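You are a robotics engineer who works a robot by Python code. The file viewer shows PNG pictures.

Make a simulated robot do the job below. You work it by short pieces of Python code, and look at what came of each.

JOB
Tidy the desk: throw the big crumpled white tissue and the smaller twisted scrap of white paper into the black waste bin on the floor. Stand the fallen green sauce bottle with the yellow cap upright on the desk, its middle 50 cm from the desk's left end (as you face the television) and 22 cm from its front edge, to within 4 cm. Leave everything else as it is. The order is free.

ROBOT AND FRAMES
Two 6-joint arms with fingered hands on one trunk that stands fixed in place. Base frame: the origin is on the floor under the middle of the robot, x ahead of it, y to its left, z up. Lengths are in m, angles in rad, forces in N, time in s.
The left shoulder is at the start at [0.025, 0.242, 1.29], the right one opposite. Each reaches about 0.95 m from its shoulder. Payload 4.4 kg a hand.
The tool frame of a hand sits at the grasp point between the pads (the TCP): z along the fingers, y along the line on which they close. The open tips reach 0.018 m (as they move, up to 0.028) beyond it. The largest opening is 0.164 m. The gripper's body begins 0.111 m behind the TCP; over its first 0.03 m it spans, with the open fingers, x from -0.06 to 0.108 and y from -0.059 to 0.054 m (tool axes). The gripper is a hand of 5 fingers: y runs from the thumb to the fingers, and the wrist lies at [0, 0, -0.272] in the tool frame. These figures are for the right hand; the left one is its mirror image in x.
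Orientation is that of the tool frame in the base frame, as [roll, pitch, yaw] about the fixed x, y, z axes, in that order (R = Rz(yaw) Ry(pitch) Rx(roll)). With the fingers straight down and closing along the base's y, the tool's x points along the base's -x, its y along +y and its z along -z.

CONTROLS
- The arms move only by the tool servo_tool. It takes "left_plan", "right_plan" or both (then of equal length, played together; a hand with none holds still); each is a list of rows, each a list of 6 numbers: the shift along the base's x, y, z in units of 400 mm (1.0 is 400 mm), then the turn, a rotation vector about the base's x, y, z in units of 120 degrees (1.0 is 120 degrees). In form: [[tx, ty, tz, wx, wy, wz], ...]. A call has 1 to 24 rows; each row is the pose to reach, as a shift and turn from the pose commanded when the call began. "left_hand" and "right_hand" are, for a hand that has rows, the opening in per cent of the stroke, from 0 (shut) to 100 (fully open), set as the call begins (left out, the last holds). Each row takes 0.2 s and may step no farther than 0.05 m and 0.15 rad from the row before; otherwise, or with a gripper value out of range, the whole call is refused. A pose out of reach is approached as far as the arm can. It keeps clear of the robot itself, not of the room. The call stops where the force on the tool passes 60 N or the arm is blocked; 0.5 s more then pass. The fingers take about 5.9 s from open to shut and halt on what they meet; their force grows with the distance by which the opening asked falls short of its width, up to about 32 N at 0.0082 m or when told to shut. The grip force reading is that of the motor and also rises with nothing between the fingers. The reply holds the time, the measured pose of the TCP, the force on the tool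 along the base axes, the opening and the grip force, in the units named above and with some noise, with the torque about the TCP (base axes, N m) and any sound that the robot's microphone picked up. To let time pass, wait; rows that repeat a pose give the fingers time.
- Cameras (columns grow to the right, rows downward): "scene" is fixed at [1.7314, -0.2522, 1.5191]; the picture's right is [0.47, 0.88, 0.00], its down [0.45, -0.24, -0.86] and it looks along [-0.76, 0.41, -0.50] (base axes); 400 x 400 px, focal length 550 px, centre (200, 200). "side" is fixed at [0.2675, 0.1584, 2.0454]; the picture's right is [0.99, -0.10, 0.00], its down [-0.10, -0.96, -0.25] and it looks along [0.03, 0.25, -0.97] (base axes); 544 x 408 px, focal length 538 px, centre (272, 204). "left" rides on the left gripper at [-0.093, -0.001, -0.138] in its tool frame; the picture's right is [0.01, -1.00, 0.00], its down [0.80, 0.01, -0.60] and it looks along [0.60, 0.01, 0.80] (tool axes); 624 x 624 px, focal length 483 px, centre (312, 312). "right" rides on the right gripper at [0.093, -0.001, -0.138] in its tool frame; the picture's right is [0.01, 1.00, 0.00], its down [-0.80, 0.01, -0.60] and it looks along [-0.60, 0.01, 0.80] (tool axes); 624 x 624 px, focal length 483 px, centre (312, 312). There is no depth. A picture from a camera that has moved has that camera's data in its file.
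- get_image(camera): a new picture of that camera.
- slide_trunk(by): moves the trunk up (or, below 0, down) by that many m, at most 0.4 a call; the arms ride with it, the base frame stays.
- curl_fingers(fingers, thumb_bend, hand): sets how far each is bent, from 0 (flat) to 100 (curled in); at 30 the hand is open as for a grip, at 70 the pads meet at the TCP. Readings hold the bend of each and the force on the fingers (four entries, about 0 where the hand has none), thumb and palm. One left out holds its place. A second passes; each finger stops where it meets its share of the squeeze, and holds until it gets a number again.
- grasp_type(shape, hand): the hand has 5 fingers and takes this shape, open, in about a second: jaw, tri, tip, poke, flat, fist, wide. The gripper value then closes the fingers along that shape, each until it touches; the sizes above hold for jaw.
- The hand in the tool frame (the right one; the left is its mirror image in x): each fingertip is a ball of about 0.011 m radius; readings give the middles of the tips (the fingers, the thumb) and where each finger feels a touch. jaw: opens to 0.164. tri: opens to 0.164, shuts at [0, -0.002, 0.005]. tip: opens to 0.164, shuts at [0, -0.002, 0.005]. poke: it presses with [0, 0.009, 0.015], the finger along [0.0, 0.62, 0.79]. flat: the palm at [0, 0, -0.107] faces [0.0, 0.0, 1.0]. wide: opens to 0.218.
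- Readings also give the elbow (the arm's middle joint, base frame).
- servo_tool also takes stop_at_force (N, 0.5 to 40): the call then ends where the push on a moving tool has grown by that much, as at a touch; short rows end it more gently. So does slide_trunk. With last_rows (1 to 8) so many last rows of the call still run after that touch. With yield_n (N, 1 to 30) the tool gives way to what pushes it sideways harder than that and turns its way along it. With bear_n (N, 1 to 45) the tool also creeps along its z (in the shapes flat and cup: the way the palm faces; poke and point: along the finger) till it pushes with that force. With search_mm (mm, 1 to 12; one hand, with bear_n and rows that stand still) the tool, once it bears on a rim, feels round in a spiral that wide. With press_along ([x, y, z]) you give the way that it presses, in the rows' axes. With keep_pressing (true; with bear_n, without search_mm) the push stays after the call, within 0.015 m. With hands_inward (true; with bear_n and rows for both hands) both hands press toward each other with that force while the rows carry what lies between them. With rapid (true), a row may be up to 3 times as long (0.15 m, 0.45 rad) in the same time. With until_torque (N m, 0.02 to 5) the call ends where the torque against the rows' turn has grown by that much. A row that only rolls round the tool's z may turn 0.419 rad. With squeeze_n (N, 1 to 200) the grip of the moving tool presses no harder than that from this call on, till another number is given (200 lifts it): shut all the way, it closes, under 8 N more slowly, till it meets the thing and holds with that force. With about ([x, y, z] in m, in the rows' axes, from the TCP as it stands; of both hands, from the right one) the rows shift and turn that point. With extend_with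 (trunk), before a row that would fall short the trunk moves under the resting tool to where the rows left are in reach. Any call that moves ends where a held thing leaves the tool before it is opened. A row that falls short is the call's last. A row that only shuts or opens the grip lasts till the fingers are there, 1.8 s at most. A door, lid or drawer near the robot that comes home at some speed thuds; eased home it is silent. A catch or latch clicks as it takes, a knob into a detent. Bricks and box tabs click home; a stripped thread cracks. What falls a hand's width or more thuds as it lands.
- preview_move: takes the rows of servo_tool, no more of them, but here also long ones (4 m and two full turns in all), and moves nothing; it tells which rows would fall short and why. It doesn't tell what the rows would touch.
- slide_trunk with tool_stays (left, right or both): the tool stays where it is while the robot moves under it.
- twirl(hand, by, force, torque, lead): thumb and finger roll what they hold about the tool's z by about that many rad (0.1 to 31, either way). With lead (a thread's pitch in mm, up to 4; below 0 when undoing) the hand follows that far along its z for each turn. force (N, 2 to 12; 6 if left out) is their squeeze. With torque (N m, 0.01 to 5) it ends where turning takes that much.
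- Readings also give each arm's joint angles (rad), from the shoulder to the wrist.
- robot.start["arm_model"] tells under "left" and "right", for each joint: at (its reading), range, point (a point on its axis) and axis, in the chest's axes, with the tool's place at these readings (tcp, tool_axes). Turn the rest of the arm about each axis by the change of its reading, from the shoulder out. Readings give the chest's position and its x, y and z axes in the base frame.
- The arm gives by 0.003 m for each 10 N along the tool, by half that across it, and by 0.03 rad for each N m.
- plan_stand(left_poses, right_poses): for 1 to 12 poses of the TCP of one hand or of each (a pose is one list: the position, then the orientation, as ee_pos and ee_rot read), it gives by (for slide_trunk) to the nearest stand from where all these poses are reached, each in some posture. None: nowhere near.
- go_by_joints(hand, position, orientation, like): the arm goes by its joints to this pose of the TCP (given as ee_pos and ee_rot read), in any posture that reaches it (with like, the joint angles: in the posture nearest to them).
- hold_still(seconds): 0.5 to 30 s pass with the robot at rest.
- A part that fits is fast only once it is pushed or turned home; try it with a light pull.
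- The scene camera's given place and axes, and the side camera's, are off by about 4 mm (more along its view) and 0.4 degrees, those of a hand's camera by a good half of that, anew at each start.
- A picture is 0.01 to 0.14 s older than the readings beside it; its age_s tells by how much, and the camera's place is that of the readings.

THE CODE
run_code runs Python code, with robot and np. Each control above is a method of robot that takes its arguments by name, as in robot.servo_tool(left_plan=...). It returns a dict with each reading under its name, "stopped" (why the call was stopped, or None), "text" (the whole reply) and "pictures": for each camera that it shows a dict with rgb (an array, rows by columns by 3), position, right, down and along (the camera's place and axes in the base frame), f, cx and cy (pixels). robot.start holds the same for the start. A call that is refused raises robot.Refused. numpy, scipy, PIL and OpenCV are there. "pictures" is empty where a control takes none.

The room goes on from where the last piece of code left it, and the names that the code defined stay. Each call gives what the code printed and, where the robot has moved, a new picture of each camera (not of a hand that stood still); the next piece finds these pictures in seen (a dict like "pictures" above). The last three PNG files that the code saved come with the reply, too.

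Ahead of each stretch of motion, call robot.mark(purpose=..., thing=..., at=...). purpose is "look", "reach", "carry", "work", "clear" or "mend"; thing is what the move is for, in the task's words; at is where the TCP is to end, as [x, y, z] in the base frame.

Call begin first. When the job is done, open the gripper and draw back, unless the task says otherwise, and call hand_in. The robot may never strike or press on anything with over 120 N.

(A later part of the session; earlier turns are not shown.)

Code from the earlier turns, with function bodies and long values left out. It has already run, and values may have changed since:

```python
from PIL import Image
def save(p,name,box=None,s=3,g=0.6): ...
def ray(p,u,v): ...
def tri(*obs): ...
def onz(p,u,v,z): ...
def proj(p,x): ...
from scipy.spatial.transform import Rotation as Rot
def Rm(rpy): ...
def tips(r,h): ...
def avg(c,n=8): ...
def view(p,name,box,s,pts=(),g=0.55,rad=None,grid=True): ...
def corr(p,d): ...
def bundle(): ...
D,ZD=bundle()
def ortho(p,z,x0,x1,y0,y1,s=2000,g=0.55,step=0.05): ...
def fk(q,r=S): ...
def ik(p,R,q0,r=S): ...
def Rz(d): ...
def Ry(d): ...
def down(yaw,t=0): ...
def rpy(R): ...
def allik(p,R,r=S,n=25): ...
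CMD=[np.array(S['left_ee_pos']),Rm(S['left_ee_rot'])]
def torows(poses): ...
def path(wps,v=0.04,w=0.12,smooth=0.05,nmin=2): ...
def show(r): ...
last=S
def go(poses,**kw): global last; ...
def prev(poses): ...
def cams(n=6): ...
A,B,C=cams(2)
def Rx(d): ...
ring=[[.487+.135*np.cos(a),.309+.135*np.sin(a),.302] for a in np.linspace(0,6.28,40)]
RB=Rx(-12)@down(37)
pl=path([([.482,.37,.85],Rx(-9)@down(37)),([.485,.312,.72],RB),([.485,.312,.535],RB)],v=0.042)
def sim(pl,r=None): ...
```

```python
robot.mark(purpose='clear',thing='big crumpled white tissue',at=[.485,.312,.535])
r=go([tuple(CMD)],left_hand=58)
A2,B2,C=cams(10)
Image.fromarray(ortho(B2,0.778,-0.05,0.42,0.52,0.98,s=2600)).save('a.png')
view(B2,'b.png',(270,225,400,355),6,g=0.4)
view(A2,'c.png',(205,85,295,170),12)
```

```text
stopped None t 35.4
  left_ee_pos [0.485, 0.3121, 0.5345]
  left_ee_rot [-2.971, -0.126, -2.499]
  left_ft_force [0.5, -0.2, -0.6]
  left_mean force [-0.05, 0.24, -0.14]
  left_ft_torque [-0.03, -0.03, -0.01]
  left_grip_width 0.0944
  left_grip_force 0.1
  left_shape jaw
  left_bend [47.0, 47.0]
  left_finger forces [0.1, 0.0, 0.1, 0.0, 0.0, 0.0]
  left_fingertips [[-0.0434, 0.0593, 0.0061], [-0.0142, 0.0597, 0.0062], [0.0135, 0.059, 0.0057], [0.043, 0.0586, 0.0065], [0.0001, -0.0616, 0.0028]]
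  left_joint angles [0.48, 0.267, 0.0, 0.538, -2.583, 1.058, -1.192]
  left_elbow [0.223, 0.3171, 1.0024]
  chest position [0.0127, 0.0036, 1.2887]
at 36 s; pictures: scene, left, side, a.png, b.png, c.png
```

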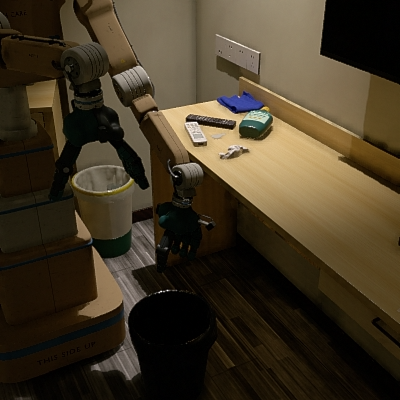

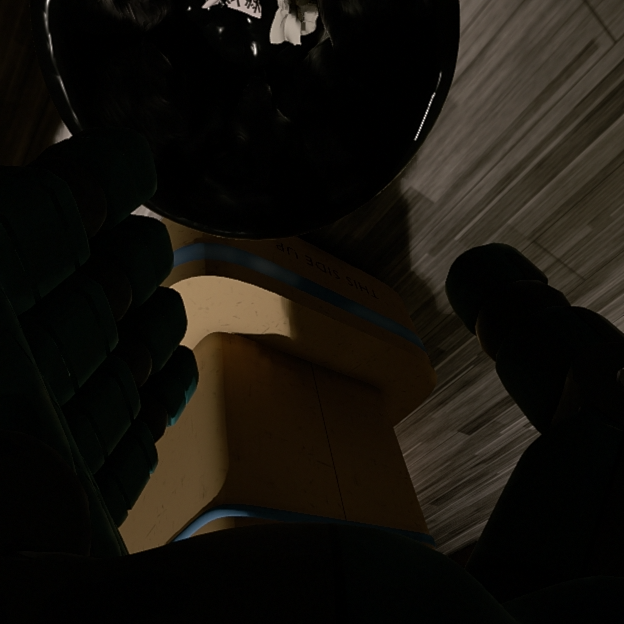

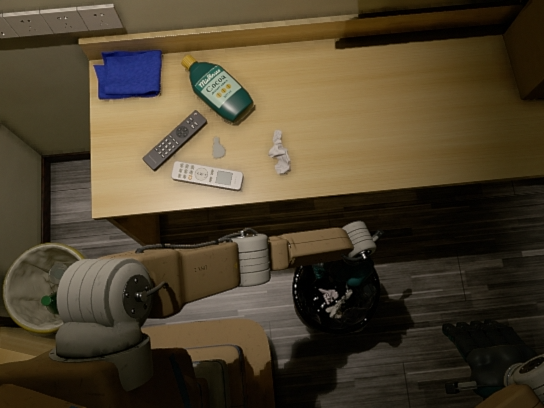

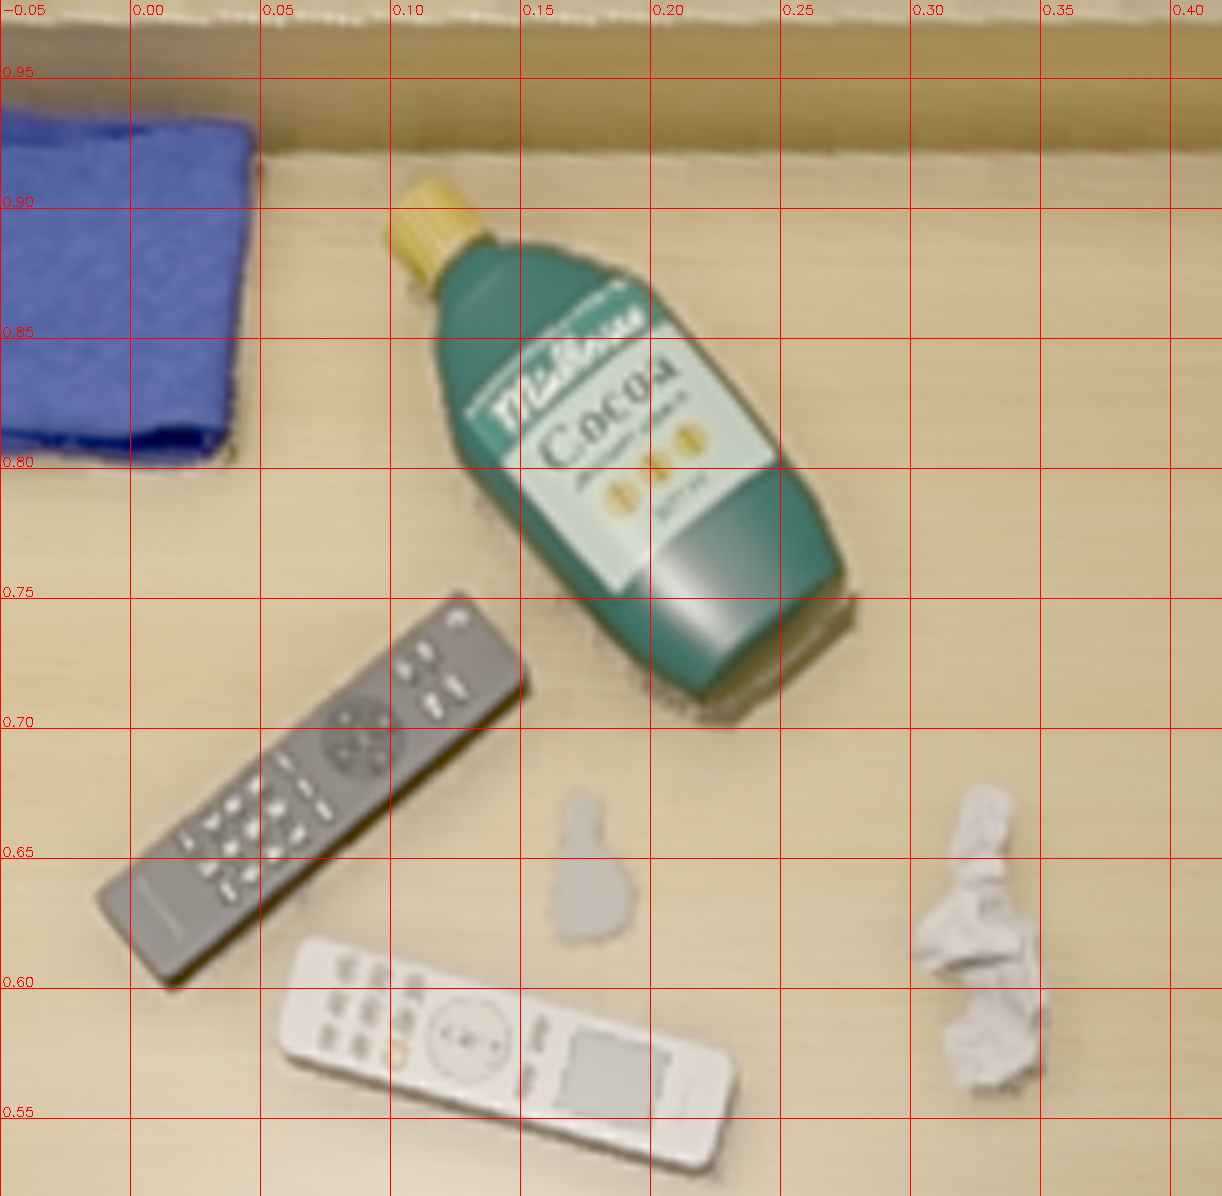

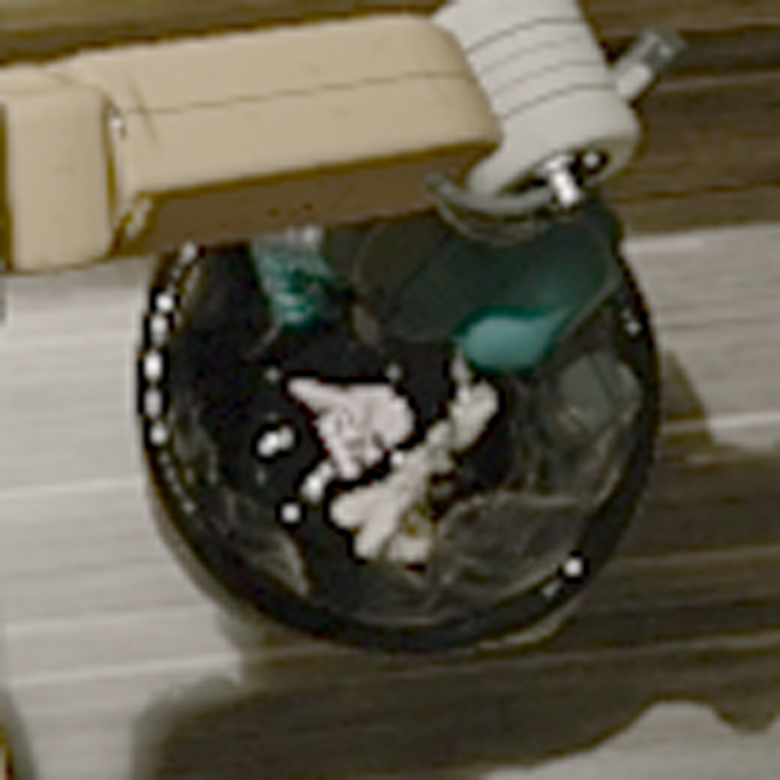

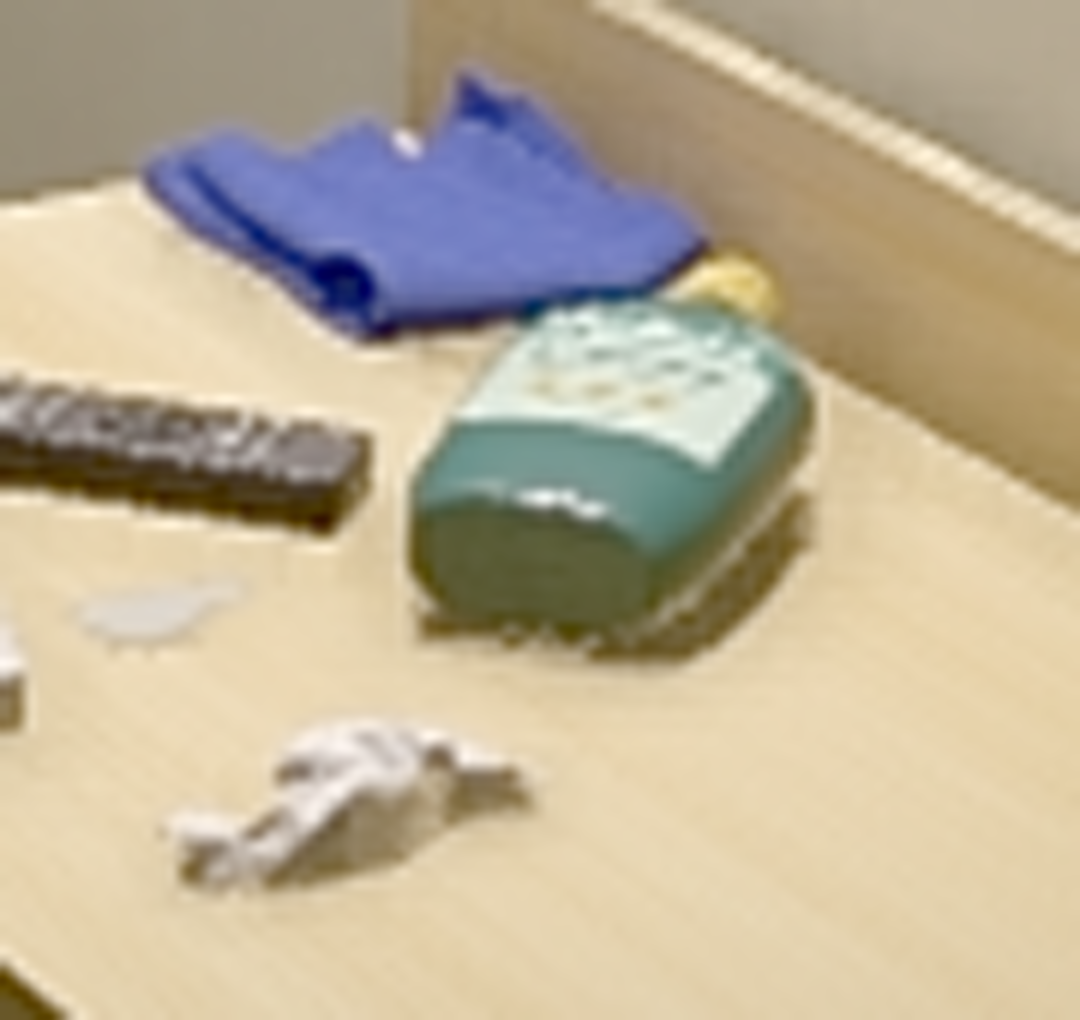

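```python
pl=path([([.475,.315,.74],Rx(-10)@down(48)),([.45,.36,.85],Rx(-7)@down(60)),([.335,.605,.85],down(91)),([.331,.616,.81],down(92))],v=0.044)
sim(pl);prev(pl)
robot.mark(purpose='reach',thing='smaller twisted scrap of white paper',at=[.331,.616,.771])
r=go(pl)
A,B,C=cams(3)
Image.fromarray(ortho(C,0.765,0.18,0.48,0.48,0.75,s=3000,g=0.4)).save('a.png')
```

```text
[0.484 0.312 0.553] [ 0.45  0.27  0.    0.63 -2.6   1.13 -1.14] 0.0 el [0.21 0.32 1.  ] wr [0.48 0.37 0.82]
[0.482 0.313 0.591] [ 0.36  0.29  0.    0.91 -2.63  1.29 -1.02] 0.0 el [0.18 0.33 0.98] wr [0.48 0.37 0.86]
[0.48  0.313 0.635] [ 0.3   0.31  0.    1.13 -2.63  1.44 -0.9 ] 0.0 el [0.16 0.34 0.98] wr [0.48 0.37 0.9 ]
[0.478 0.314 0.679] [ 0.27  0.34  0.    1.3  -2.62  1.57 -0.8 ] 0.0 el [0.15 0.35 0.98] wr [0.48 0.36 0.95]
[0.475 0.317 0.722] [ 0.26  0.37  0.    1.45 -2.59  1.68 -0.69] 0.0 el [0.15 0.36 0.98] wr [0.47 0.36 0.99]
[0.469 0.326 0.764] [ 0.25  0.43  0.    1.57 -2.54  1.78 -0.57] 0.0 el [0.14 0.38 0.99] wr [0.47 0.37 1.03]
[0.461 0.341 0.804] [ 0.25  0.5   0.    1.67 -2.47  1.86 -0.44] 0.0 el [0.14 0.41 1.  ] wr [0.46 0.38 1.07]
[0.449 0.363 0.834] [ 0.24  0.6   0.    1.75 -2.38  1.9  -0.31] 0.0 el [0.14 0.43 1.01] wr [0.45 0.4  1.1 ]
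[0.434 0.394 0.849] [ 0.2   0.71  0.    1.78 -2.28  1.88 -0.21] 0.0 el [0.12 0.47 1.03] wr [0.43 0.42 1.12]
[0.416 0.433 0.85 ] [ 0.13  0.83  0.    1.79 -2.19  1.8  -0.14] 0.0 el [0.1  0.5  1.06] wr [0.41 0.46 1.12]
[0.397 0.473 0.85 ] [ 0.06  0.95  0.    1.78 -2.11  1.71 -0.08] 0.0 el [0.07 0.53 1.09] wr [0.39 0.49 1.12]
[0.378 0.513 0.85 ] [-0.01  1.06  0.    1.75 -2.03  1.62 -0.03] 0.0 el [0.05 0.55 1.12] wr [0.38 0.53 1.12]
[0.36  0.552 0.85 ] [-0.09  1.16  0.    1.71 -1.96  1.52  0.  ] 0.0 el [0.03 0.56 1.15] wr [0.36 0.56 1.12]
[0.344 0.587 0.843] [-0.14  1.21  0.    1.65 -1.92  1.45  0.01] 0.0 el [0.02 0.57 1.17] wr [0.34 0.59 1.11]
[0.333 0.611 0.827] [-0.17  1.21  0.    1.59 -1.93  1.4  -0.01] 0.0 el [0.01 0.57 1.16] wr [0.33 0.61 1.1 ]
[0.331 0.616 0.81 ] [-0.16  1.16  0.    1.55 -1.97  1.4  -0.03] 0.0 el [0.01 0.57 1.15] wr [0.33 0.62 1.08]
every row is in reach
left fingertips at the last pose, as now bent (base frame): [[0.27, 0.657, 0.804], [0.271, 0.628, 0.803], [0.272, 0.6, 0.803], [0.273, 0.571, 0.803], [0.392, 0.619, 0.807]]
stopped None t 39.5
  left_ee_pos [0.3321, 0.6146, 0.8102]
  left_ee_rot [-3.139, -0.001, -1.536]
  left_ft_force [-0.8, -0.8, 0.0]
  left_ft_torque [0.03, 0.01, -0.01]
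  left_grip_width 0.0945
  left_grip_force 0.0
  left_shape jaw
  left_bend [47.0, 47.0]
  left_finger forces [0.0, 0.0, 0.0, 0.0, 0.0, 0.0]
  left_fingertips [[-0.0434, 0.0593, 0.0061], [-0.0142, 0.0597, 0.0062], [0.0135, 0.059, 0.0057], [0.043, 0.0586, 0.0065], [0.0001, -0.0616, 0.0028]]
  left_joint angles [-0.183, 1.192, 0.0, 1.595, -1.953, 1.384, 0.002]
  left_elbow [0.01, 0.5726, 1.1562]
  chest position [0.0119, 0.0058, 1.2893]
at 39 s; pictures: scene, left, side, a.png
```

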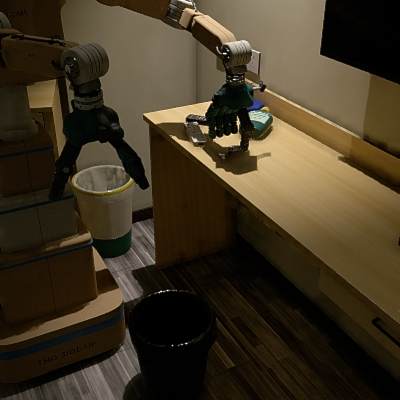

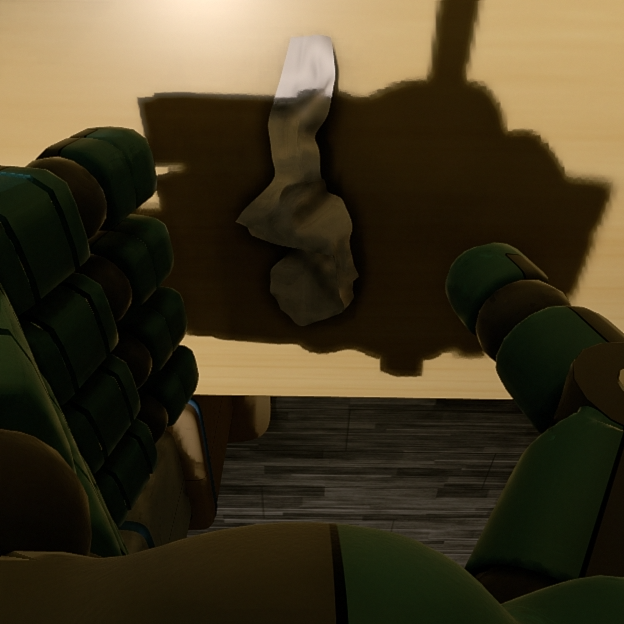

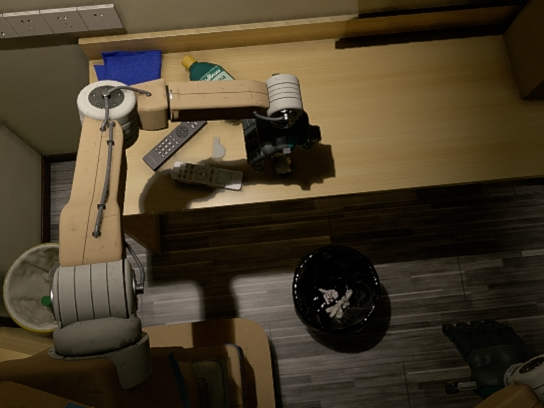

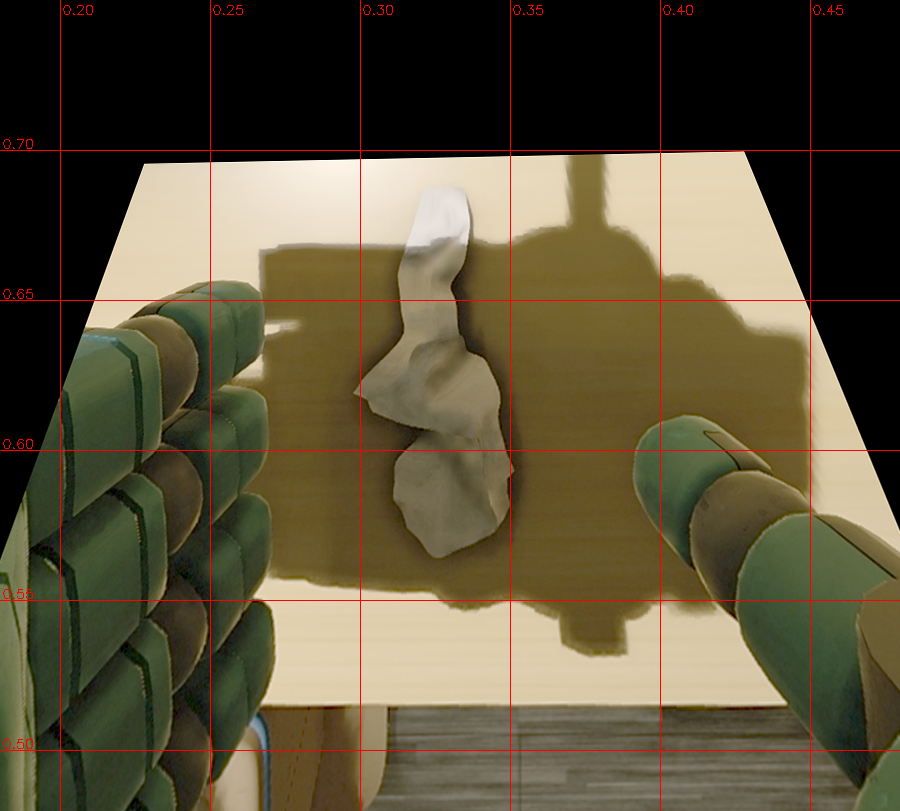

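```python
r=go(path([([.328,.618,.7705],down(92))],v=0.015),left_hand=45)
if not r['stopped'] and r['left_ft_force'][2]<6:
    r=go([tuple(CMD)],left_hand=0,squeeze_n=20)
    if r['left_grip_force']<10: r=go([tuple(CMD)]*5)
```

```text
stopped None t 41.3
  left_ee_pos [0.3268, 0.6198, 0.7692]
  left_ee_rot [-3.139, 0.001, -1.538]
  left_ft_force [-0.4, 0.1, 0.1]
  left_ft_torque [0.0, -0.01, -0.02]
  left_grip_width 0.0732
  left_grip_force 0.0
  left_shape jaw
  left_bend [52.0, 52.0]
  left_finger forces [0.0, 0.0, 0.1, 0.0, 0.4, 0.1]
  left_fingertips [[-0.0426, 0.0478, 0.0055], [-0.0142, 0.0484, 0.0059], [0.0141, 0.0478, 0.0066], [0.043, 0.048, 0.0068], [-0.0005, -0.0511, 0.0033]]
  left_touch [None, None, None, None, [0.0044, -0.0563, 0.0194]]
  left_joint angles [-0.162, 1.086, 0.0, 1.517, -2.049, 1.372, -0.063]
  left_elbow [0.0074, 0.556, 1.1243]
  chest position [0.0117, 0.0056, 1.2893]
stopped None t 45.1
  left_ee_pos [0.328, 0.6188, 0.7708]
  left_ee_rot [-3.137, 0.001, -1.536]
  left_ft_force [0.8, 0.0, 2.1]
  left_mean force [0.99, 0.12, 2.46]
  left_ft_torque [-0.01, -0.07, 0.02]
  left_grip_width 0.0
  left_grip_force 19.7
  left_shape jaw
  left_bend [72.0, 70.0]
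  left_finger forces [0.0, 0.0, 0.0, 0.1, 0.1, 0.0]
  left_fingertips [[-0.0434, 0.004, 0.0072], [-0.0137, 0.0047, 0.0071], [0.0139, 0.0033, 0.0072], [0.0424, 0.0042, 0.0067], [-0.0005, -0.0137, 0.0049]]
  left_joint angles [-0.166, 1.089, 0.0, 1.52, -2.046, 1.368, -0.059]
  left_elbow [0.0065, 0.5571, 1.1267]
  chest position [0.0117, 0.0054, 1.2893]
at 45 s; pictures: scene, left, side
```

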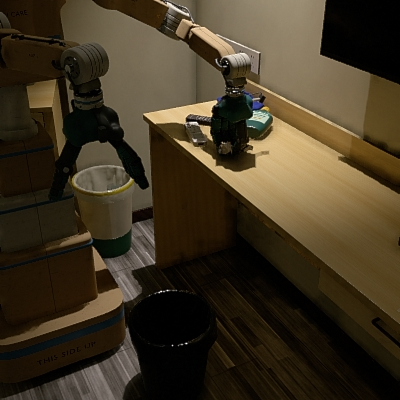

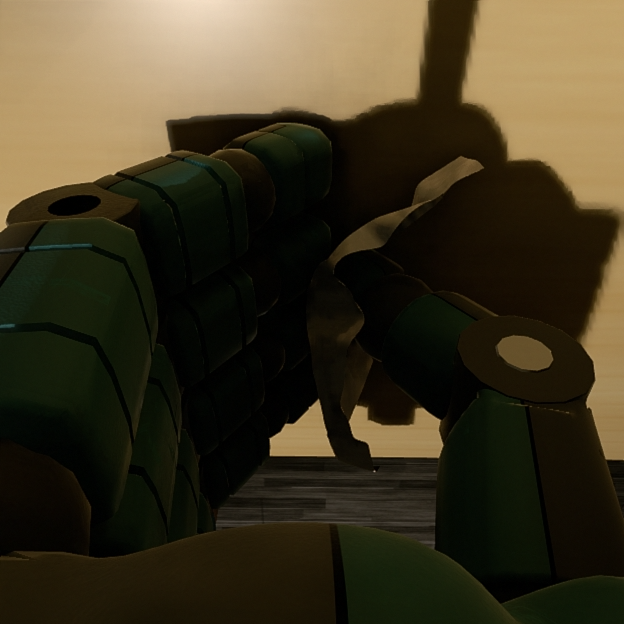

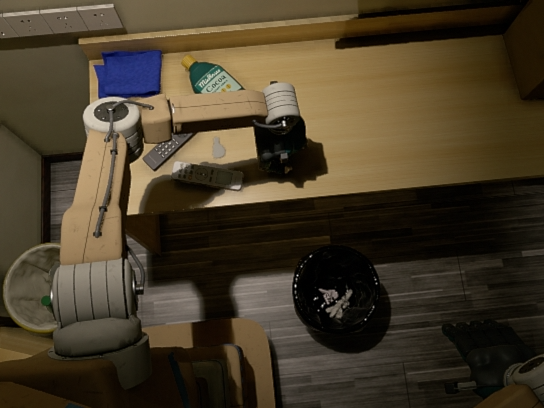

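```python
robot.mark(purpose='carry',thing='smaller twisted scrap of white paper',at=[.485,.312,.535])
r=go(path([([.328,.618,.815],down(92)),([.345,.585,.855],down(90))],v=0.028))
A,B,C=cams(2)
view(A,'b.png',(180,90,290,190),10,tips(last,'left'),g=0.45)
```

```text
stopped None t 46.6
  left_ee_pos [0.3446, 0.5859, 0.8554]
  left_ee_rot [3.139, -0.001, -1.569]
  left_ft_force [0.1, 0.2, -0.9]
  left_ft_torque [-0.03, 0.01, 0.0]
  left_grip_width 0.0
  left_grip_force 19.7
  left_shape jaw
  left_bend [72.0, 70.0]
  left_finger forces [0.1, 0.0, 0.1, 0.1, 0.0, 0.0]
  left_fingertips [[-0.0434, 0.004, 0.0072], [-0.0137, 0.0047, 0.0071], [0.0139, 0.0033, 0.0072], [0.0424, 0.0042, 0.0067], [-0.0005, -0.0137, 0.0049]]
  left_joint angles [-0.173, 1.276, 0.0, 1.723, -1.89, 1.436, 0.099]
  left_elbow [0.0143, 0.5834, 1.1867]
  chest position [0.012, 0.0056, 1.2893]
at 47 s; pictures: scene, left, side, b.png
```

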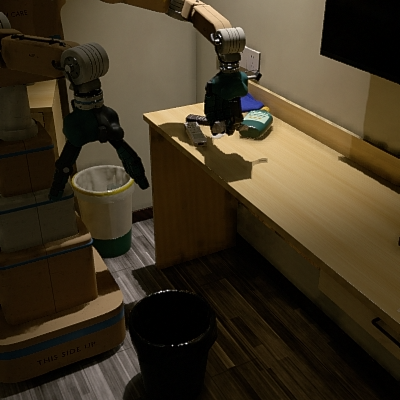

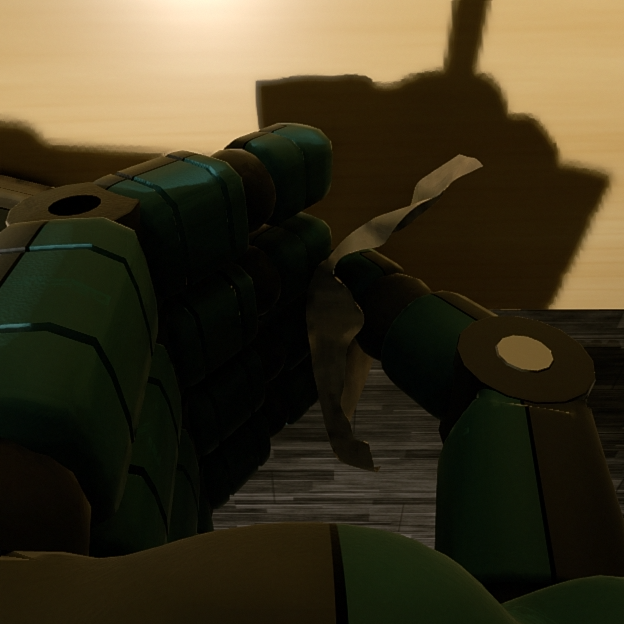

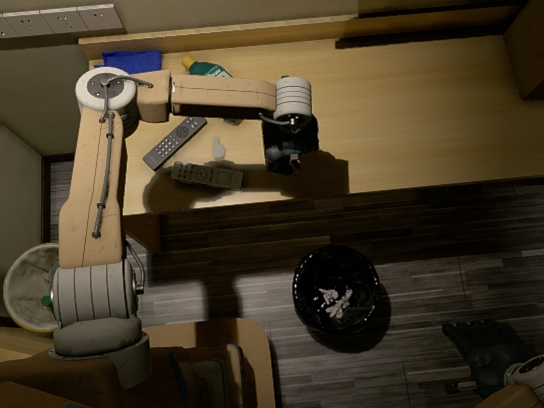

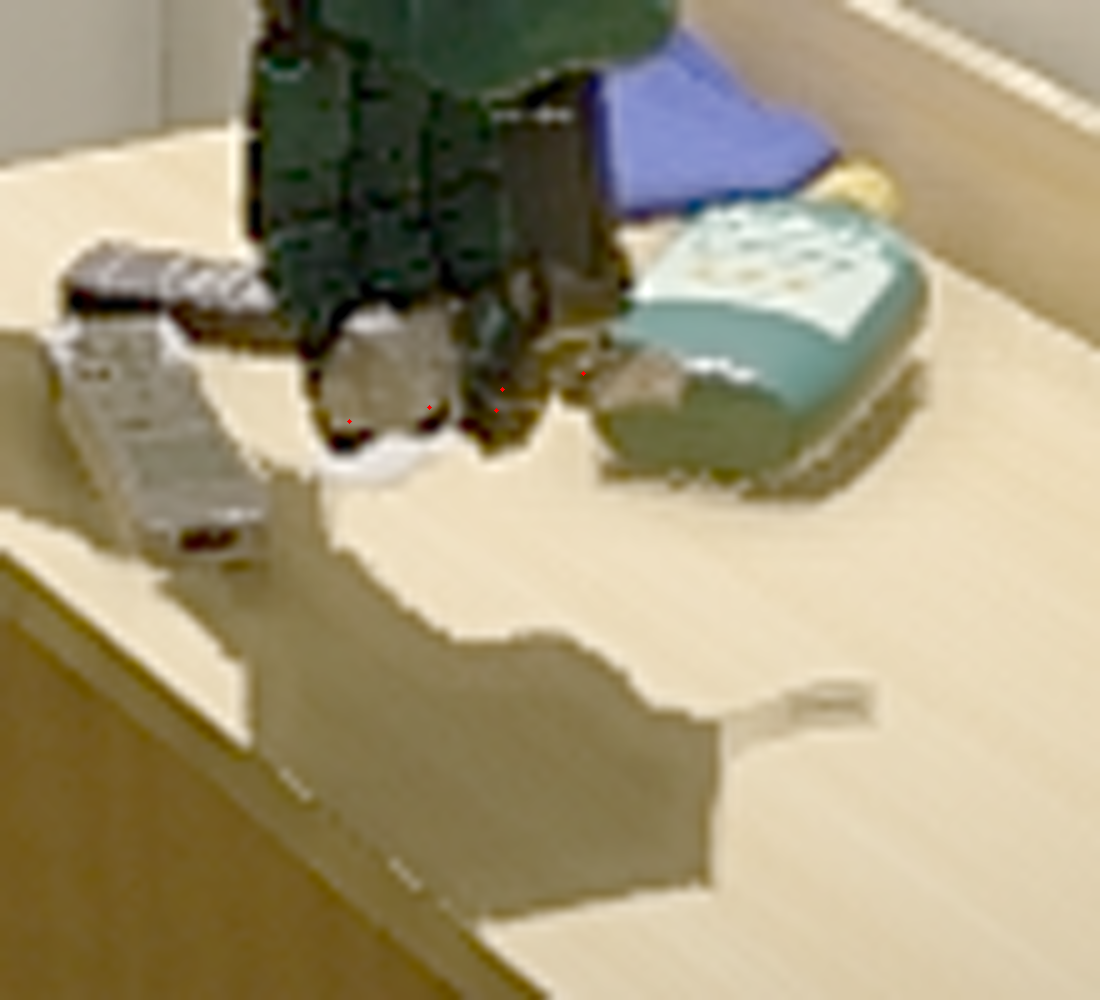

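```python
pl=path([([.455,.36,.85],Rx(-7)@down(68)),([.478,.312,.73],Rx(-10)@down(60)),([.48,.312,.535],Rx(-10)@down(60))],v=0.042)
prev(pl)
r=go(pl)
if not r['stopped']:
    view(corr(avg('left',1),D['left']),'c.png',(0,0,624,624),1,g=0.4)
    robot.mark(purpose='clear',thing='smaller twisted scrap of white paper',at=[.48,.312,.535])
    r=go([tuple(CMD)],left_hand=60)
A,B,C=cams(6)
view(B,'b.png',(270,225,400,355),6,g=0.4);view(C,'a.png',(0,0,624,624),1.5,g=0.4)
```

```text
every row is in reach
left fingertips at the last pose, as now bent (base frame): [[0.497, 0.35, 0.521], [0.483, 0.325, 0.525], [0.469, 0.301, 0.529], [0.454, 0.277, 0.534], [0.491, 0.306, 0.532]]
stopped None t 50.2
  left_ee_pos [0.4779, 0.3121, 0.5337]
  left_ee_rot [-3.047, -0.149, -2.101]
  left_ft_force [-0.5, 0.9, -0.2]
  left_ft_torque [-0.01, 0.01, -0.02]
  left_grip_width 0.0
  left_grip_force 20.1
  left_shape jaw
  left_bend [72.0, 70.0]
  left_finger forces [0.0, 0.1, 0.1, 0.1, 0.0, 0.0]
  left_fingertips [[-0.0434, 0.004, 0.0072], [-0.0137, 0.0047, 0.0071], [0.0139, 0.0033, 0.0072], [0.0424, 0.0042, 0.0067], [-0.0005, -0.0137, 0.0049]]
  left_joint angles [0.417, 0.25, 0.0, 0.66, -2.656, 1.094, -0.731]
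  left_elbow [0.1984, 0.3183, 0.9871]
  chest position [0.0111, 0.0027, 1.2886]
stopped None t 51.3
  left_ee_pos [0.4772, 0.3122, 0.5341]
  left_ee_rot [-3.048, -0.147, -2.1]
  left_ft_force [0.3, -0.1, -0.4]
  left_mean force [-0.12, 0.07, -0.21]
  left_ft_torque [0.02, 0.02, 0.01]
  left_grip_width 0.098
  left_grip_force 0.1
  left_shape jaw
  left_bend [46.0, 46.0]
  left_finger forces [0.1, 0.0, 0.1, 0.0, 0.0, 0.1]
  left_fingertips [[-0.0427, 0.0597, 0.0075], [-0.0143, 0.0594, 0.0074], [0.0148, 0.0599, 0.007], [0.0429, 0.0595, 0.007], [-0.0007, -0.063, 0.0029]]
  left_joint angles [0.417, 0.25, 0.0, 0.661, -2.66, 1.094, -0.728]
  left_elbow [0.1975, 0.3166, 0.9878]
  chest position [0.011, 0.0027, 1.2886]
at 52 s; pictures: scene, left, side, c.png, b.png, a.png
```

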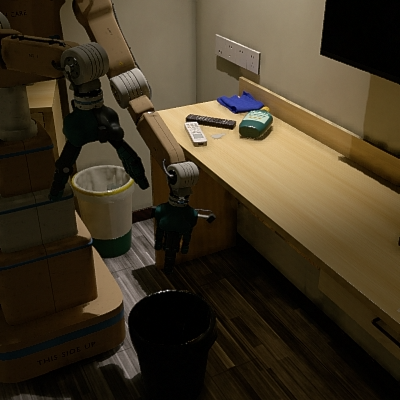

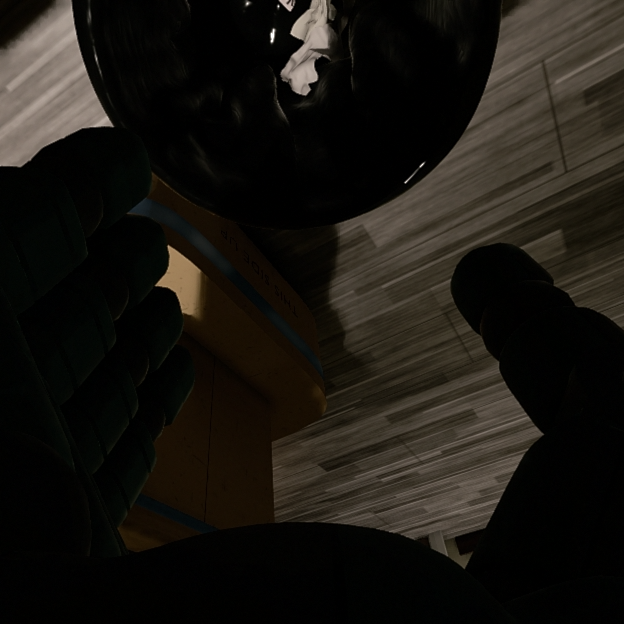

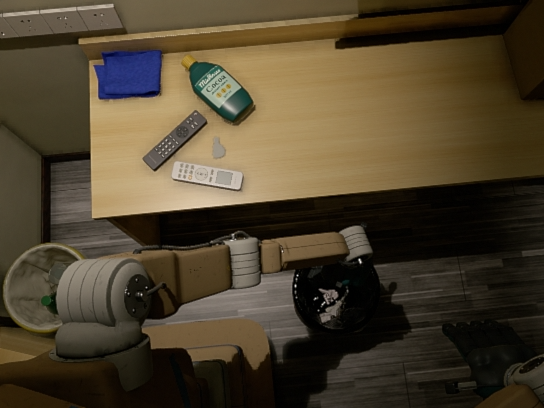

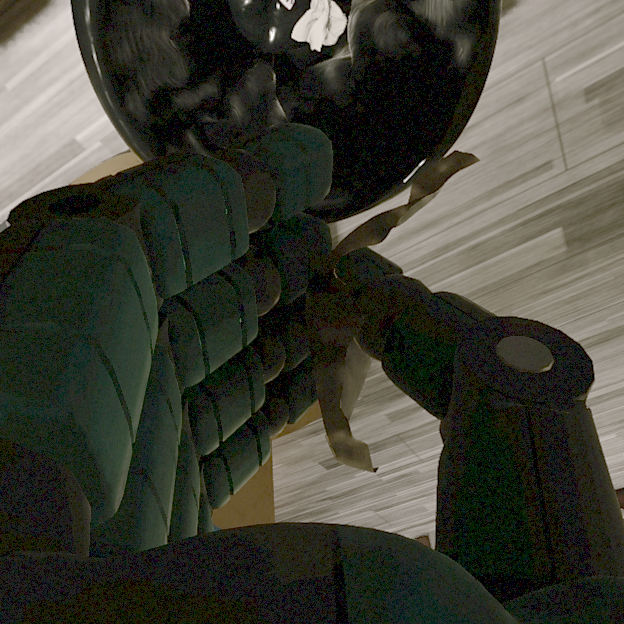

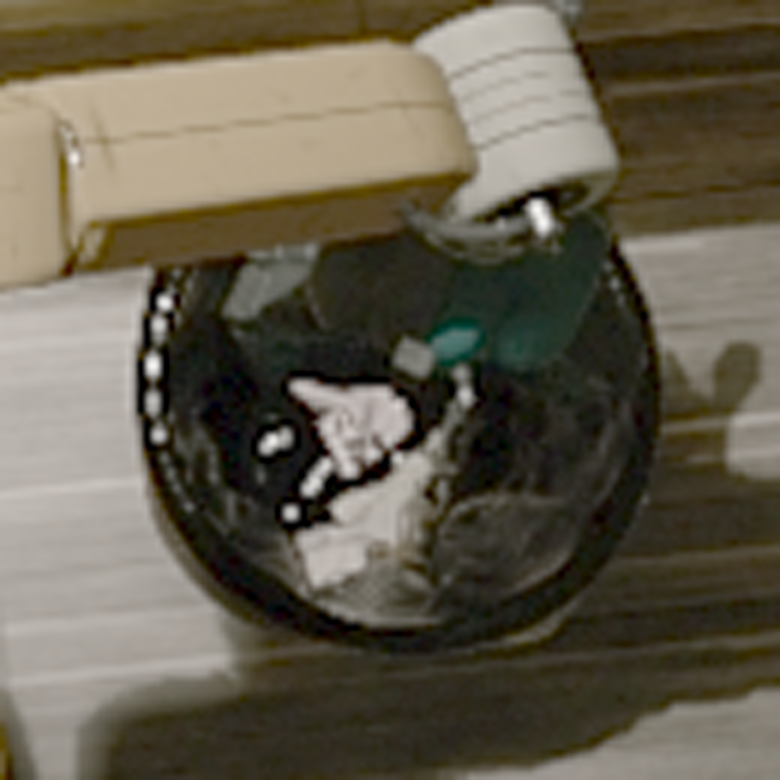

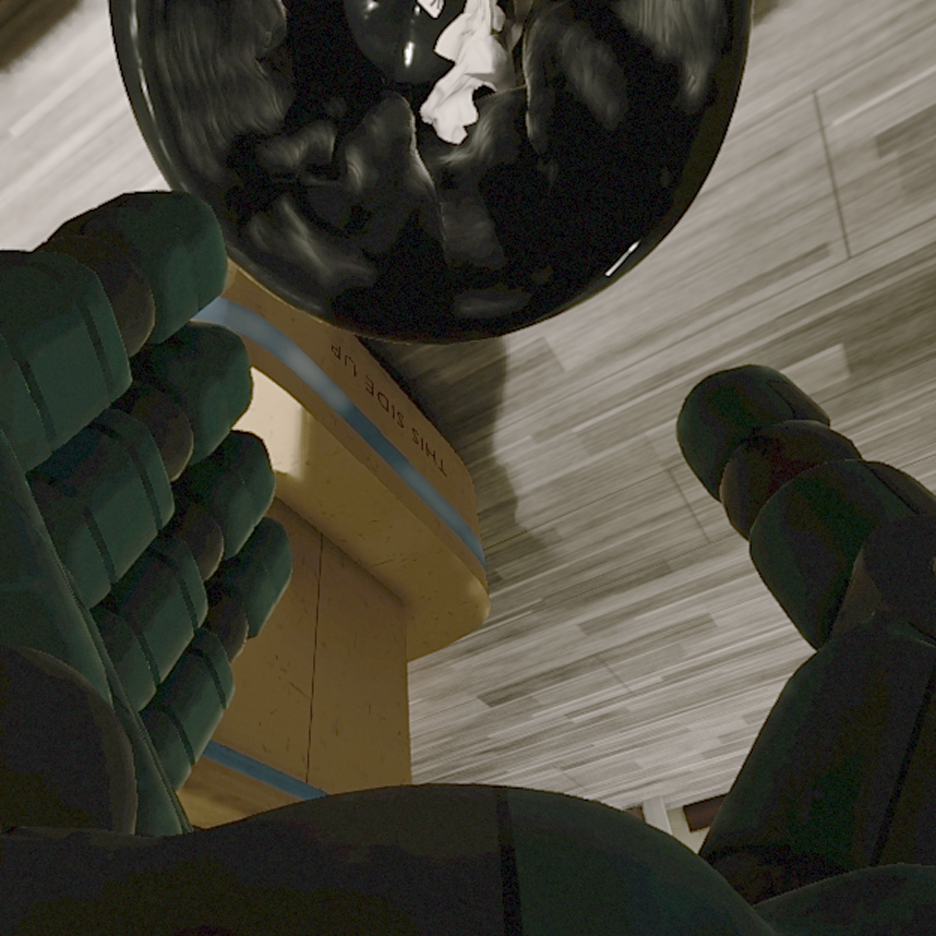

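```python
hd=129.8;a=np.array([np.cos(np.radians(hd)),np.sin(np.radians(hd)),0]);wv=np.array([-a[1],a[0],0])
base=np.array([.248,.734,.779]);G=base+0.105*a-0.002*wv
RG=down(hd,6)
pl=path([([.47,.315,.74],Rx(-10)@down(66)),([.44,.37,.865],Rx(-7)@down(80)),([.205,.785,.885],down(hd-3,5)),([G[0],G[1],.855],RG)],v=0.044)
sim(pl);prev(pl)
robot.mark(purpose='reach',thing='green sauce bottle with the yellow cap',at=[float(G[0]),float(G[1]),.782])
r=go(pl,left_hand=73)
A,B,C=cams(4);C3=C
Image.fromarray(ortho(C,0.779,0.03,0.35,0.65,0.95,s=3500,g=0.4)).save('a.png')
```

```text
[0.479 0.312 0.552] [ 0.43  0.26  0.    0.69 -2.65  1.14 -0.71] 0.0 el [0.2  0.32 0.99] wr [0.48 0.36 0.82]
[0.477 0.313 0.589] [ 0.35  0.28  0.    0.93 -2.67  1.29 -0.62] 0.0 el [0.18 0.33 0.98] wr [0.48 0.36 0.86]
[0.475 0.313 0.631] [ 0.29  0.3   0.    1.14 -2.66  1.44 -0.54] 0.0 el [0.16 0.34 0.97] wr [0.48 0.36 0.9 ]
[0.473 0.314 0.674] [ 0.27  0.33  0.    1.3  -2.63  1.56 -0.46] 0.0 el [0.15 0.35 0.97] wr [0.47 0.36 0.94]
[0.47  0.316 0.715] [ 0.25  0.37  0.    1.44 -2.6   1.67 -0.38] 0.0 el [0.14 0.36 0.98] wr [0.47 0.36 0.98]
[0.465 0.324 0.756] [ 0.25  0.42  0.    1.56 -2.54  1.76 -0.28] 0.0 el [0.14 0.38 0.98] wr [0.46 0.37 1.02]
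[0.457 0.339 0.794] [ 0.24  0.49  0.    1.66 -2.47  1.84 -0.15] 0.0 el [0.14 0.4  0.99] wr [0.46 0.38 1.06]
[0.447 0.356 0.831] [ 0.24  0.59  0.    1.74 -2.38  1.9  -0.02] 0.0 el [0.13 0.43 1.01] wr [0.45 0.39 1.1 ]
[0.434 0.38  0.856] [ 0.21  0.7   0.    1.8  -2.27  1.9   0.1 ] 0.0 el [0.12 0.46 1.03] wr [0.43 0.41 1.13]
[0.416 0.412 0.867] [ 0.15  0.83  0.    1.83 -2.15  1.84  0.18] 0.0 el [0.1  0.5  1.06] wr [0.41 0.44 1.14]
[0.395 0.449 0.869] [ 0.07  0.97  0.    1.83 -2.03  1.72  0.23] 0.0 el [0.07 0.53 1.09] wr [0.39 0.48 1.14]
[0.375 0.486 0.871] [-0.03  1.11  0.    1.81 -1.92  1.6   0.27] 0.0 el [0.04 0.56 1.13] wr [0.37 0.52 1.14]
[0.354 0.522 0.872] [-0.13  1.25  0.    1.78 -1.81  1.46  0.28] 0.0 el [0.02 0.58 1.18] wr [0.35 0.55 1.14]
[0.333 0.559 0.874] [-0.25  1.37  0.    1.74 -1.69  1.32  0.27] 0.0 el [0.01 0.59 1.22] wr [0.32 0.59 1.14]
[0.312 0.596 0.876] [-0.36  1.49  0.    1.68 -1.56  1.19  0.23] 0.0 el [-0.    0.59  1.26] wr [0.3  0.62 1.15]
[0.291 0.633 0.878] [-0.47  1.58  0.    1.6  -1.43  1.08  0.17] 0.0 el [-0.01  0.59  1.29] wr [0.28 0.66 1.15]
[0.27  0.67  0.879] [-0.57  1.64  0.    1.51 -1.3   1.01  0.1 ] 0.0 el [-0.01  0.59  1.31] wr [0.26 0.69 1.15]
[0.249 0.707 0.881] [-0.62  1.65  0.    1.4  -1.2   1.    0.02] 0.0 el [-0.01  0.59  1.32] wr [0.24 0.73 1.15]
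[0.228 0.744 0.883] [-0.62  1.63  0.    1.28 -1.16  1.03 -0.04] 0.0 el [-0.01  0.59  1.31] wr [0.22 0.76 1.15]
[0.208 0.778 0.877] [-0.55  1.55  0.    1.14 -1.19  1.11 -0.09] 0.0001 el [-0.02  0.59  1.29] wr [0.19 0.8  1.15]
[0.19  0.805 0.866] [-0.45  1.47  0.    0.99 -1.26  1.18 -0.15] 0.0001 el [-0.02  0.59  1.26] wr [0.17 0.83 1.14]
[0.182 0.816 0.855] [-0.39  1.42  0.    0.9  -1.31  1.22 -0.19] 0.0001 el [-0.02  0.59  1.24] wr [0.16 0.84 1.13]
every row is in reach
left fingertips at the last pose, as now bent (base frame): [[0.109, 0.81, 0.843], [0.127, 0.788, 0.846], [0.145, 0.767, 0.849], [0.163, 0.745, 0.852], [0.231, 0.857, 0.852]]
stopped None t 56.8
  left_ee_pos [0.1785, 0.8176, 0.8543]
  left_ee_rot [-3.14, -0.105, -0.876]
  left_ft_force [-0.2, -0.9, -0.4]
  left_ft_torque [-0.03, 0.0, 0.02]
  left_grip_width 0.1201
  left_grip_force 0.0
  left_shape jaw
  left_bend [41.0, 41.0]
  left_finger forces [0.0, 0.0, 0.0, 0.0, 0.1, 0.1]
  left_fingertips [[-0.0435, 0.0713, 0.0081], [-0.0144, 0.0709, 0.0073], [0.0141, 0.0713, 0.0079], [0.0433, 0.0711, 0.0069], [-0.0005, -0.0738, 0.0025]]
  left_joint angles [-0.508, 1.477, 0.0, 0.979, -1.204, 1.145, -0.178]
  left_elbow [-0.0296, 0.5931, 1.26]
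  chest position [0.0088, 0.0069, 1.2892]
at 57 s; pictures: scene, left, side, a.png
```

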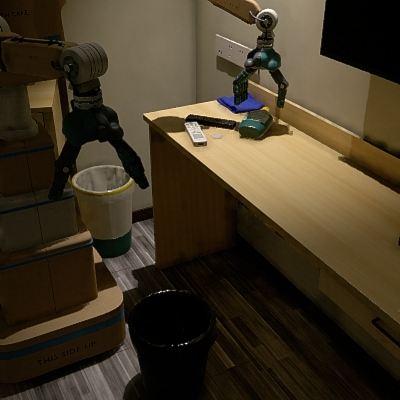

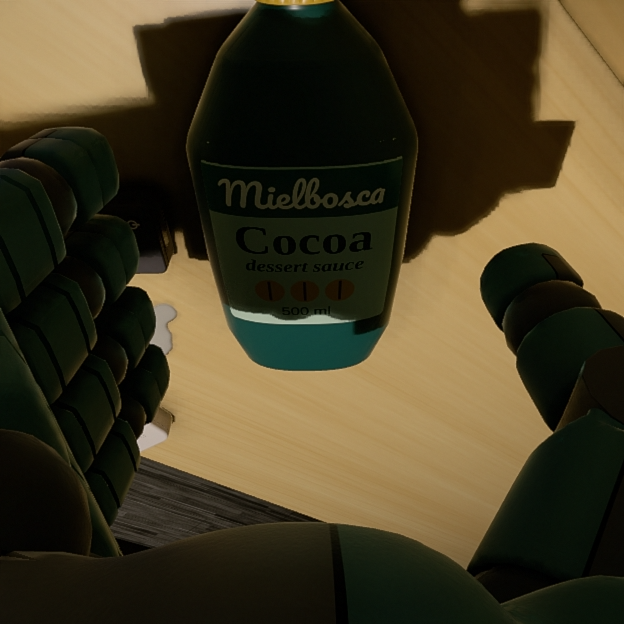

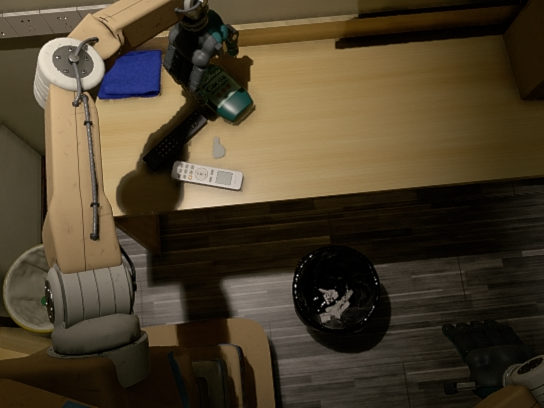

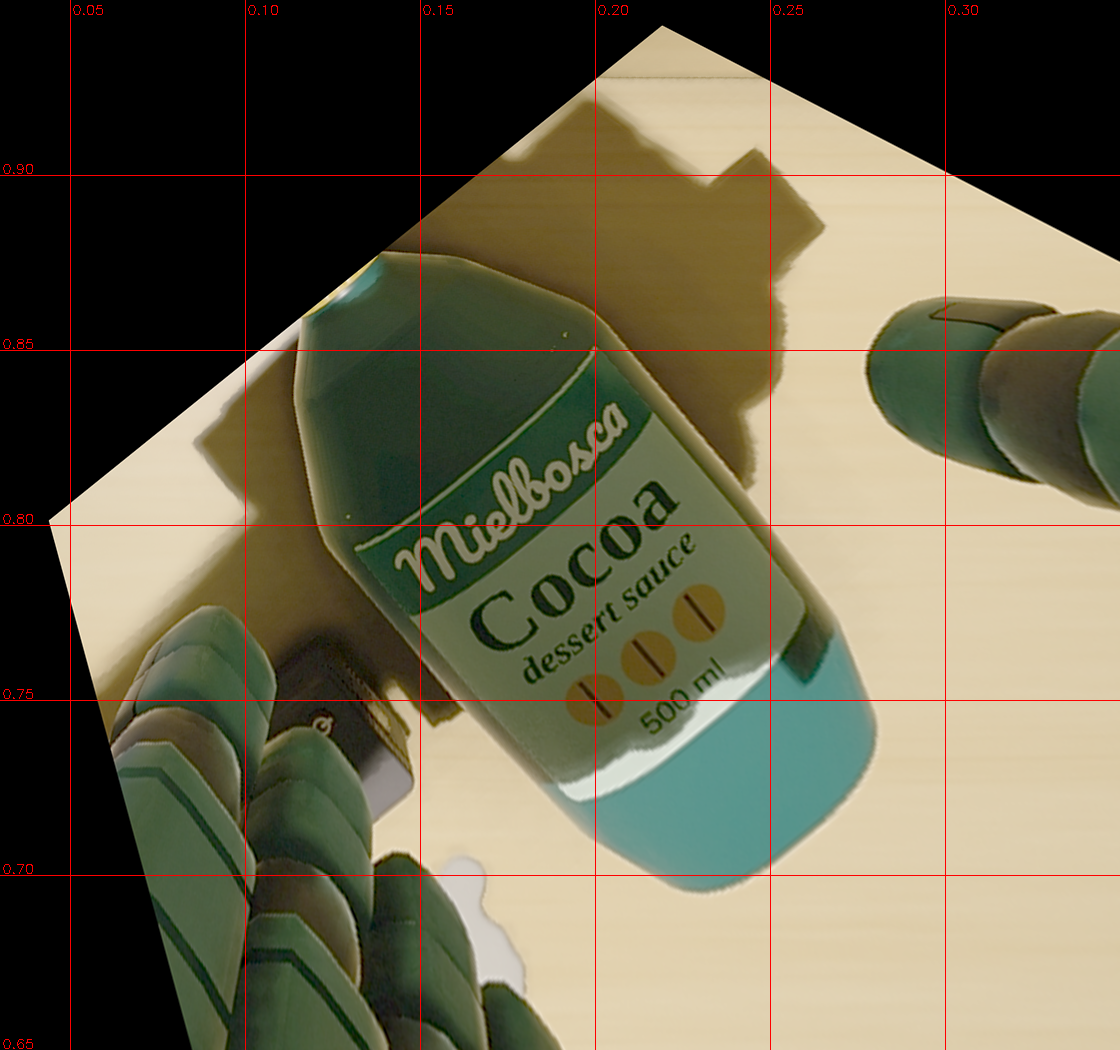

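```python
Cn=corr(avg('left',2),np.zeros(6))
for xy,uv in [((.2025,.8005),(305,290)),((.188,.789),(270,291)),((.2155,.8115),(340,289))]:
    s=proj(B2,[*xy,.778]);print(tri((B2,*s),(Cn,*uv)),tri((B2,*s),(C3,*uv)))
print('sc',tri((A2,205+597/12,85+395/12),(Cn,305,290)))
for uv in [(187,143),(417,143),(224,318),(390,318),(256,3),(338,3)]:
    x=onz(Cn,*uv,.779);print(uv,x,round((x-base)@a,4),round((x-base)@wv,4))
for uv in [(165,270),(160,225)]:
    x=onz(Cn,*uv,.771);print('remote',x,round((x-base)@a,4),round((x-base)@wv,4))
print('desk corner side',onz(B2,92,218.5,.75),onz(B2,90,100,.75))
for h in (0,10,30,45):
    for q in allik([.352,.721,.86],down(h,-84),last,n=12):
        pts=fk(q,last)[2];print(h,q.round(2),'elbow',pts[3].round(2),'wrist',pts[5].round(3))
view(B2,'a.png',(80,190,140,240),16)
```

```text
(array([0.2033, 0.784 , 0.8094]), [0.0009, 0.0009]) (array([0.2018, 0.7836, 0.8085]), [0.0026, 0.0026])
(array([0.1899, 0.7731, 0.8097]), [0.0, 0.0]) (array([0.1882, 0.7727, 0.8089]), [0.0018, 0.0018])
(array([0.2159, 0.7947, 0.8092]), [0.0009, 0.0009]) (array([0.2145, 0.7943, 0.8081]), [0.0026, 0.0026])
sc (array([0.2048, 0.7818, 0.8056]), [0.0007, 0.0007])
(187, 143) [0.1264 0.7967 0.779 ] 0.126 0.0533
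(417, 143) [0.2041 0.8595 0.779 ] 0.1245 -0.0466
(224, 318) [0.195  0.7169 0.779 ] 0.0208 0.0517
(390, 318) [0.2704 0.7777 0.779 ] 0.0192 -0.0452
(256, 3) [0.1201 0.8586 0.779 ] 0.1776 0.0185
(338, 3) [0.1431 0.8772 0.779 ] 0.1772 -0.0111
remote [0.1532 0.7206 0.771 ] 0.0504 0.0814
remote [0.1376 0.7455 0.771 ] 0.0795 0.0775
desk corner side [-0.15    0.5009  0.75  ] [-0.1507  0.8217  0.75  ]
0 [-0.43  0.95 -0.    0.98  0.23  0.89  2.34] elbow [-0.08  0.53  1.1 ] wrist [0.082 0.721 0.888]
10 [-0.52  0.93  0.    1.2  -2.59 -0.67 -1.08] elbow [-0.11  0.52  1.1 ] wrist [0.086 0.674 0.889]
10 [-0.52  0.93 -0.    1.2   0.55  0.67  2.06] elbow [-0.11  0.52  1.1 ] wrist [0.086 0.674 0.888]
30 [-0.56  0.84 -0.    1.49 -1.69 -0.55 -2.01] elbow [-0.13  0.5   1.09] wrist [0.118 0.586 0.888]
30 [-0.56  0.84  0.    1.49  1.46  0.55  1.14] elbow [-0.13  0.5   1.09] wrist [0.118 0.586 0.888]
45 [-0.49  0.73 -0.    1.6  -1.21 -0.71 -2.55] elbow [-0.12  0.47  1.05] wrist [0.161 0.53  0.888]
45 [-0.49  0.73 -0.    1.6   1.93  0.71  0.59] elbow [-0.12  0.47  1.05] wrist [0.161 0.53  0.888]
at 57 s; pictures: a.png
```

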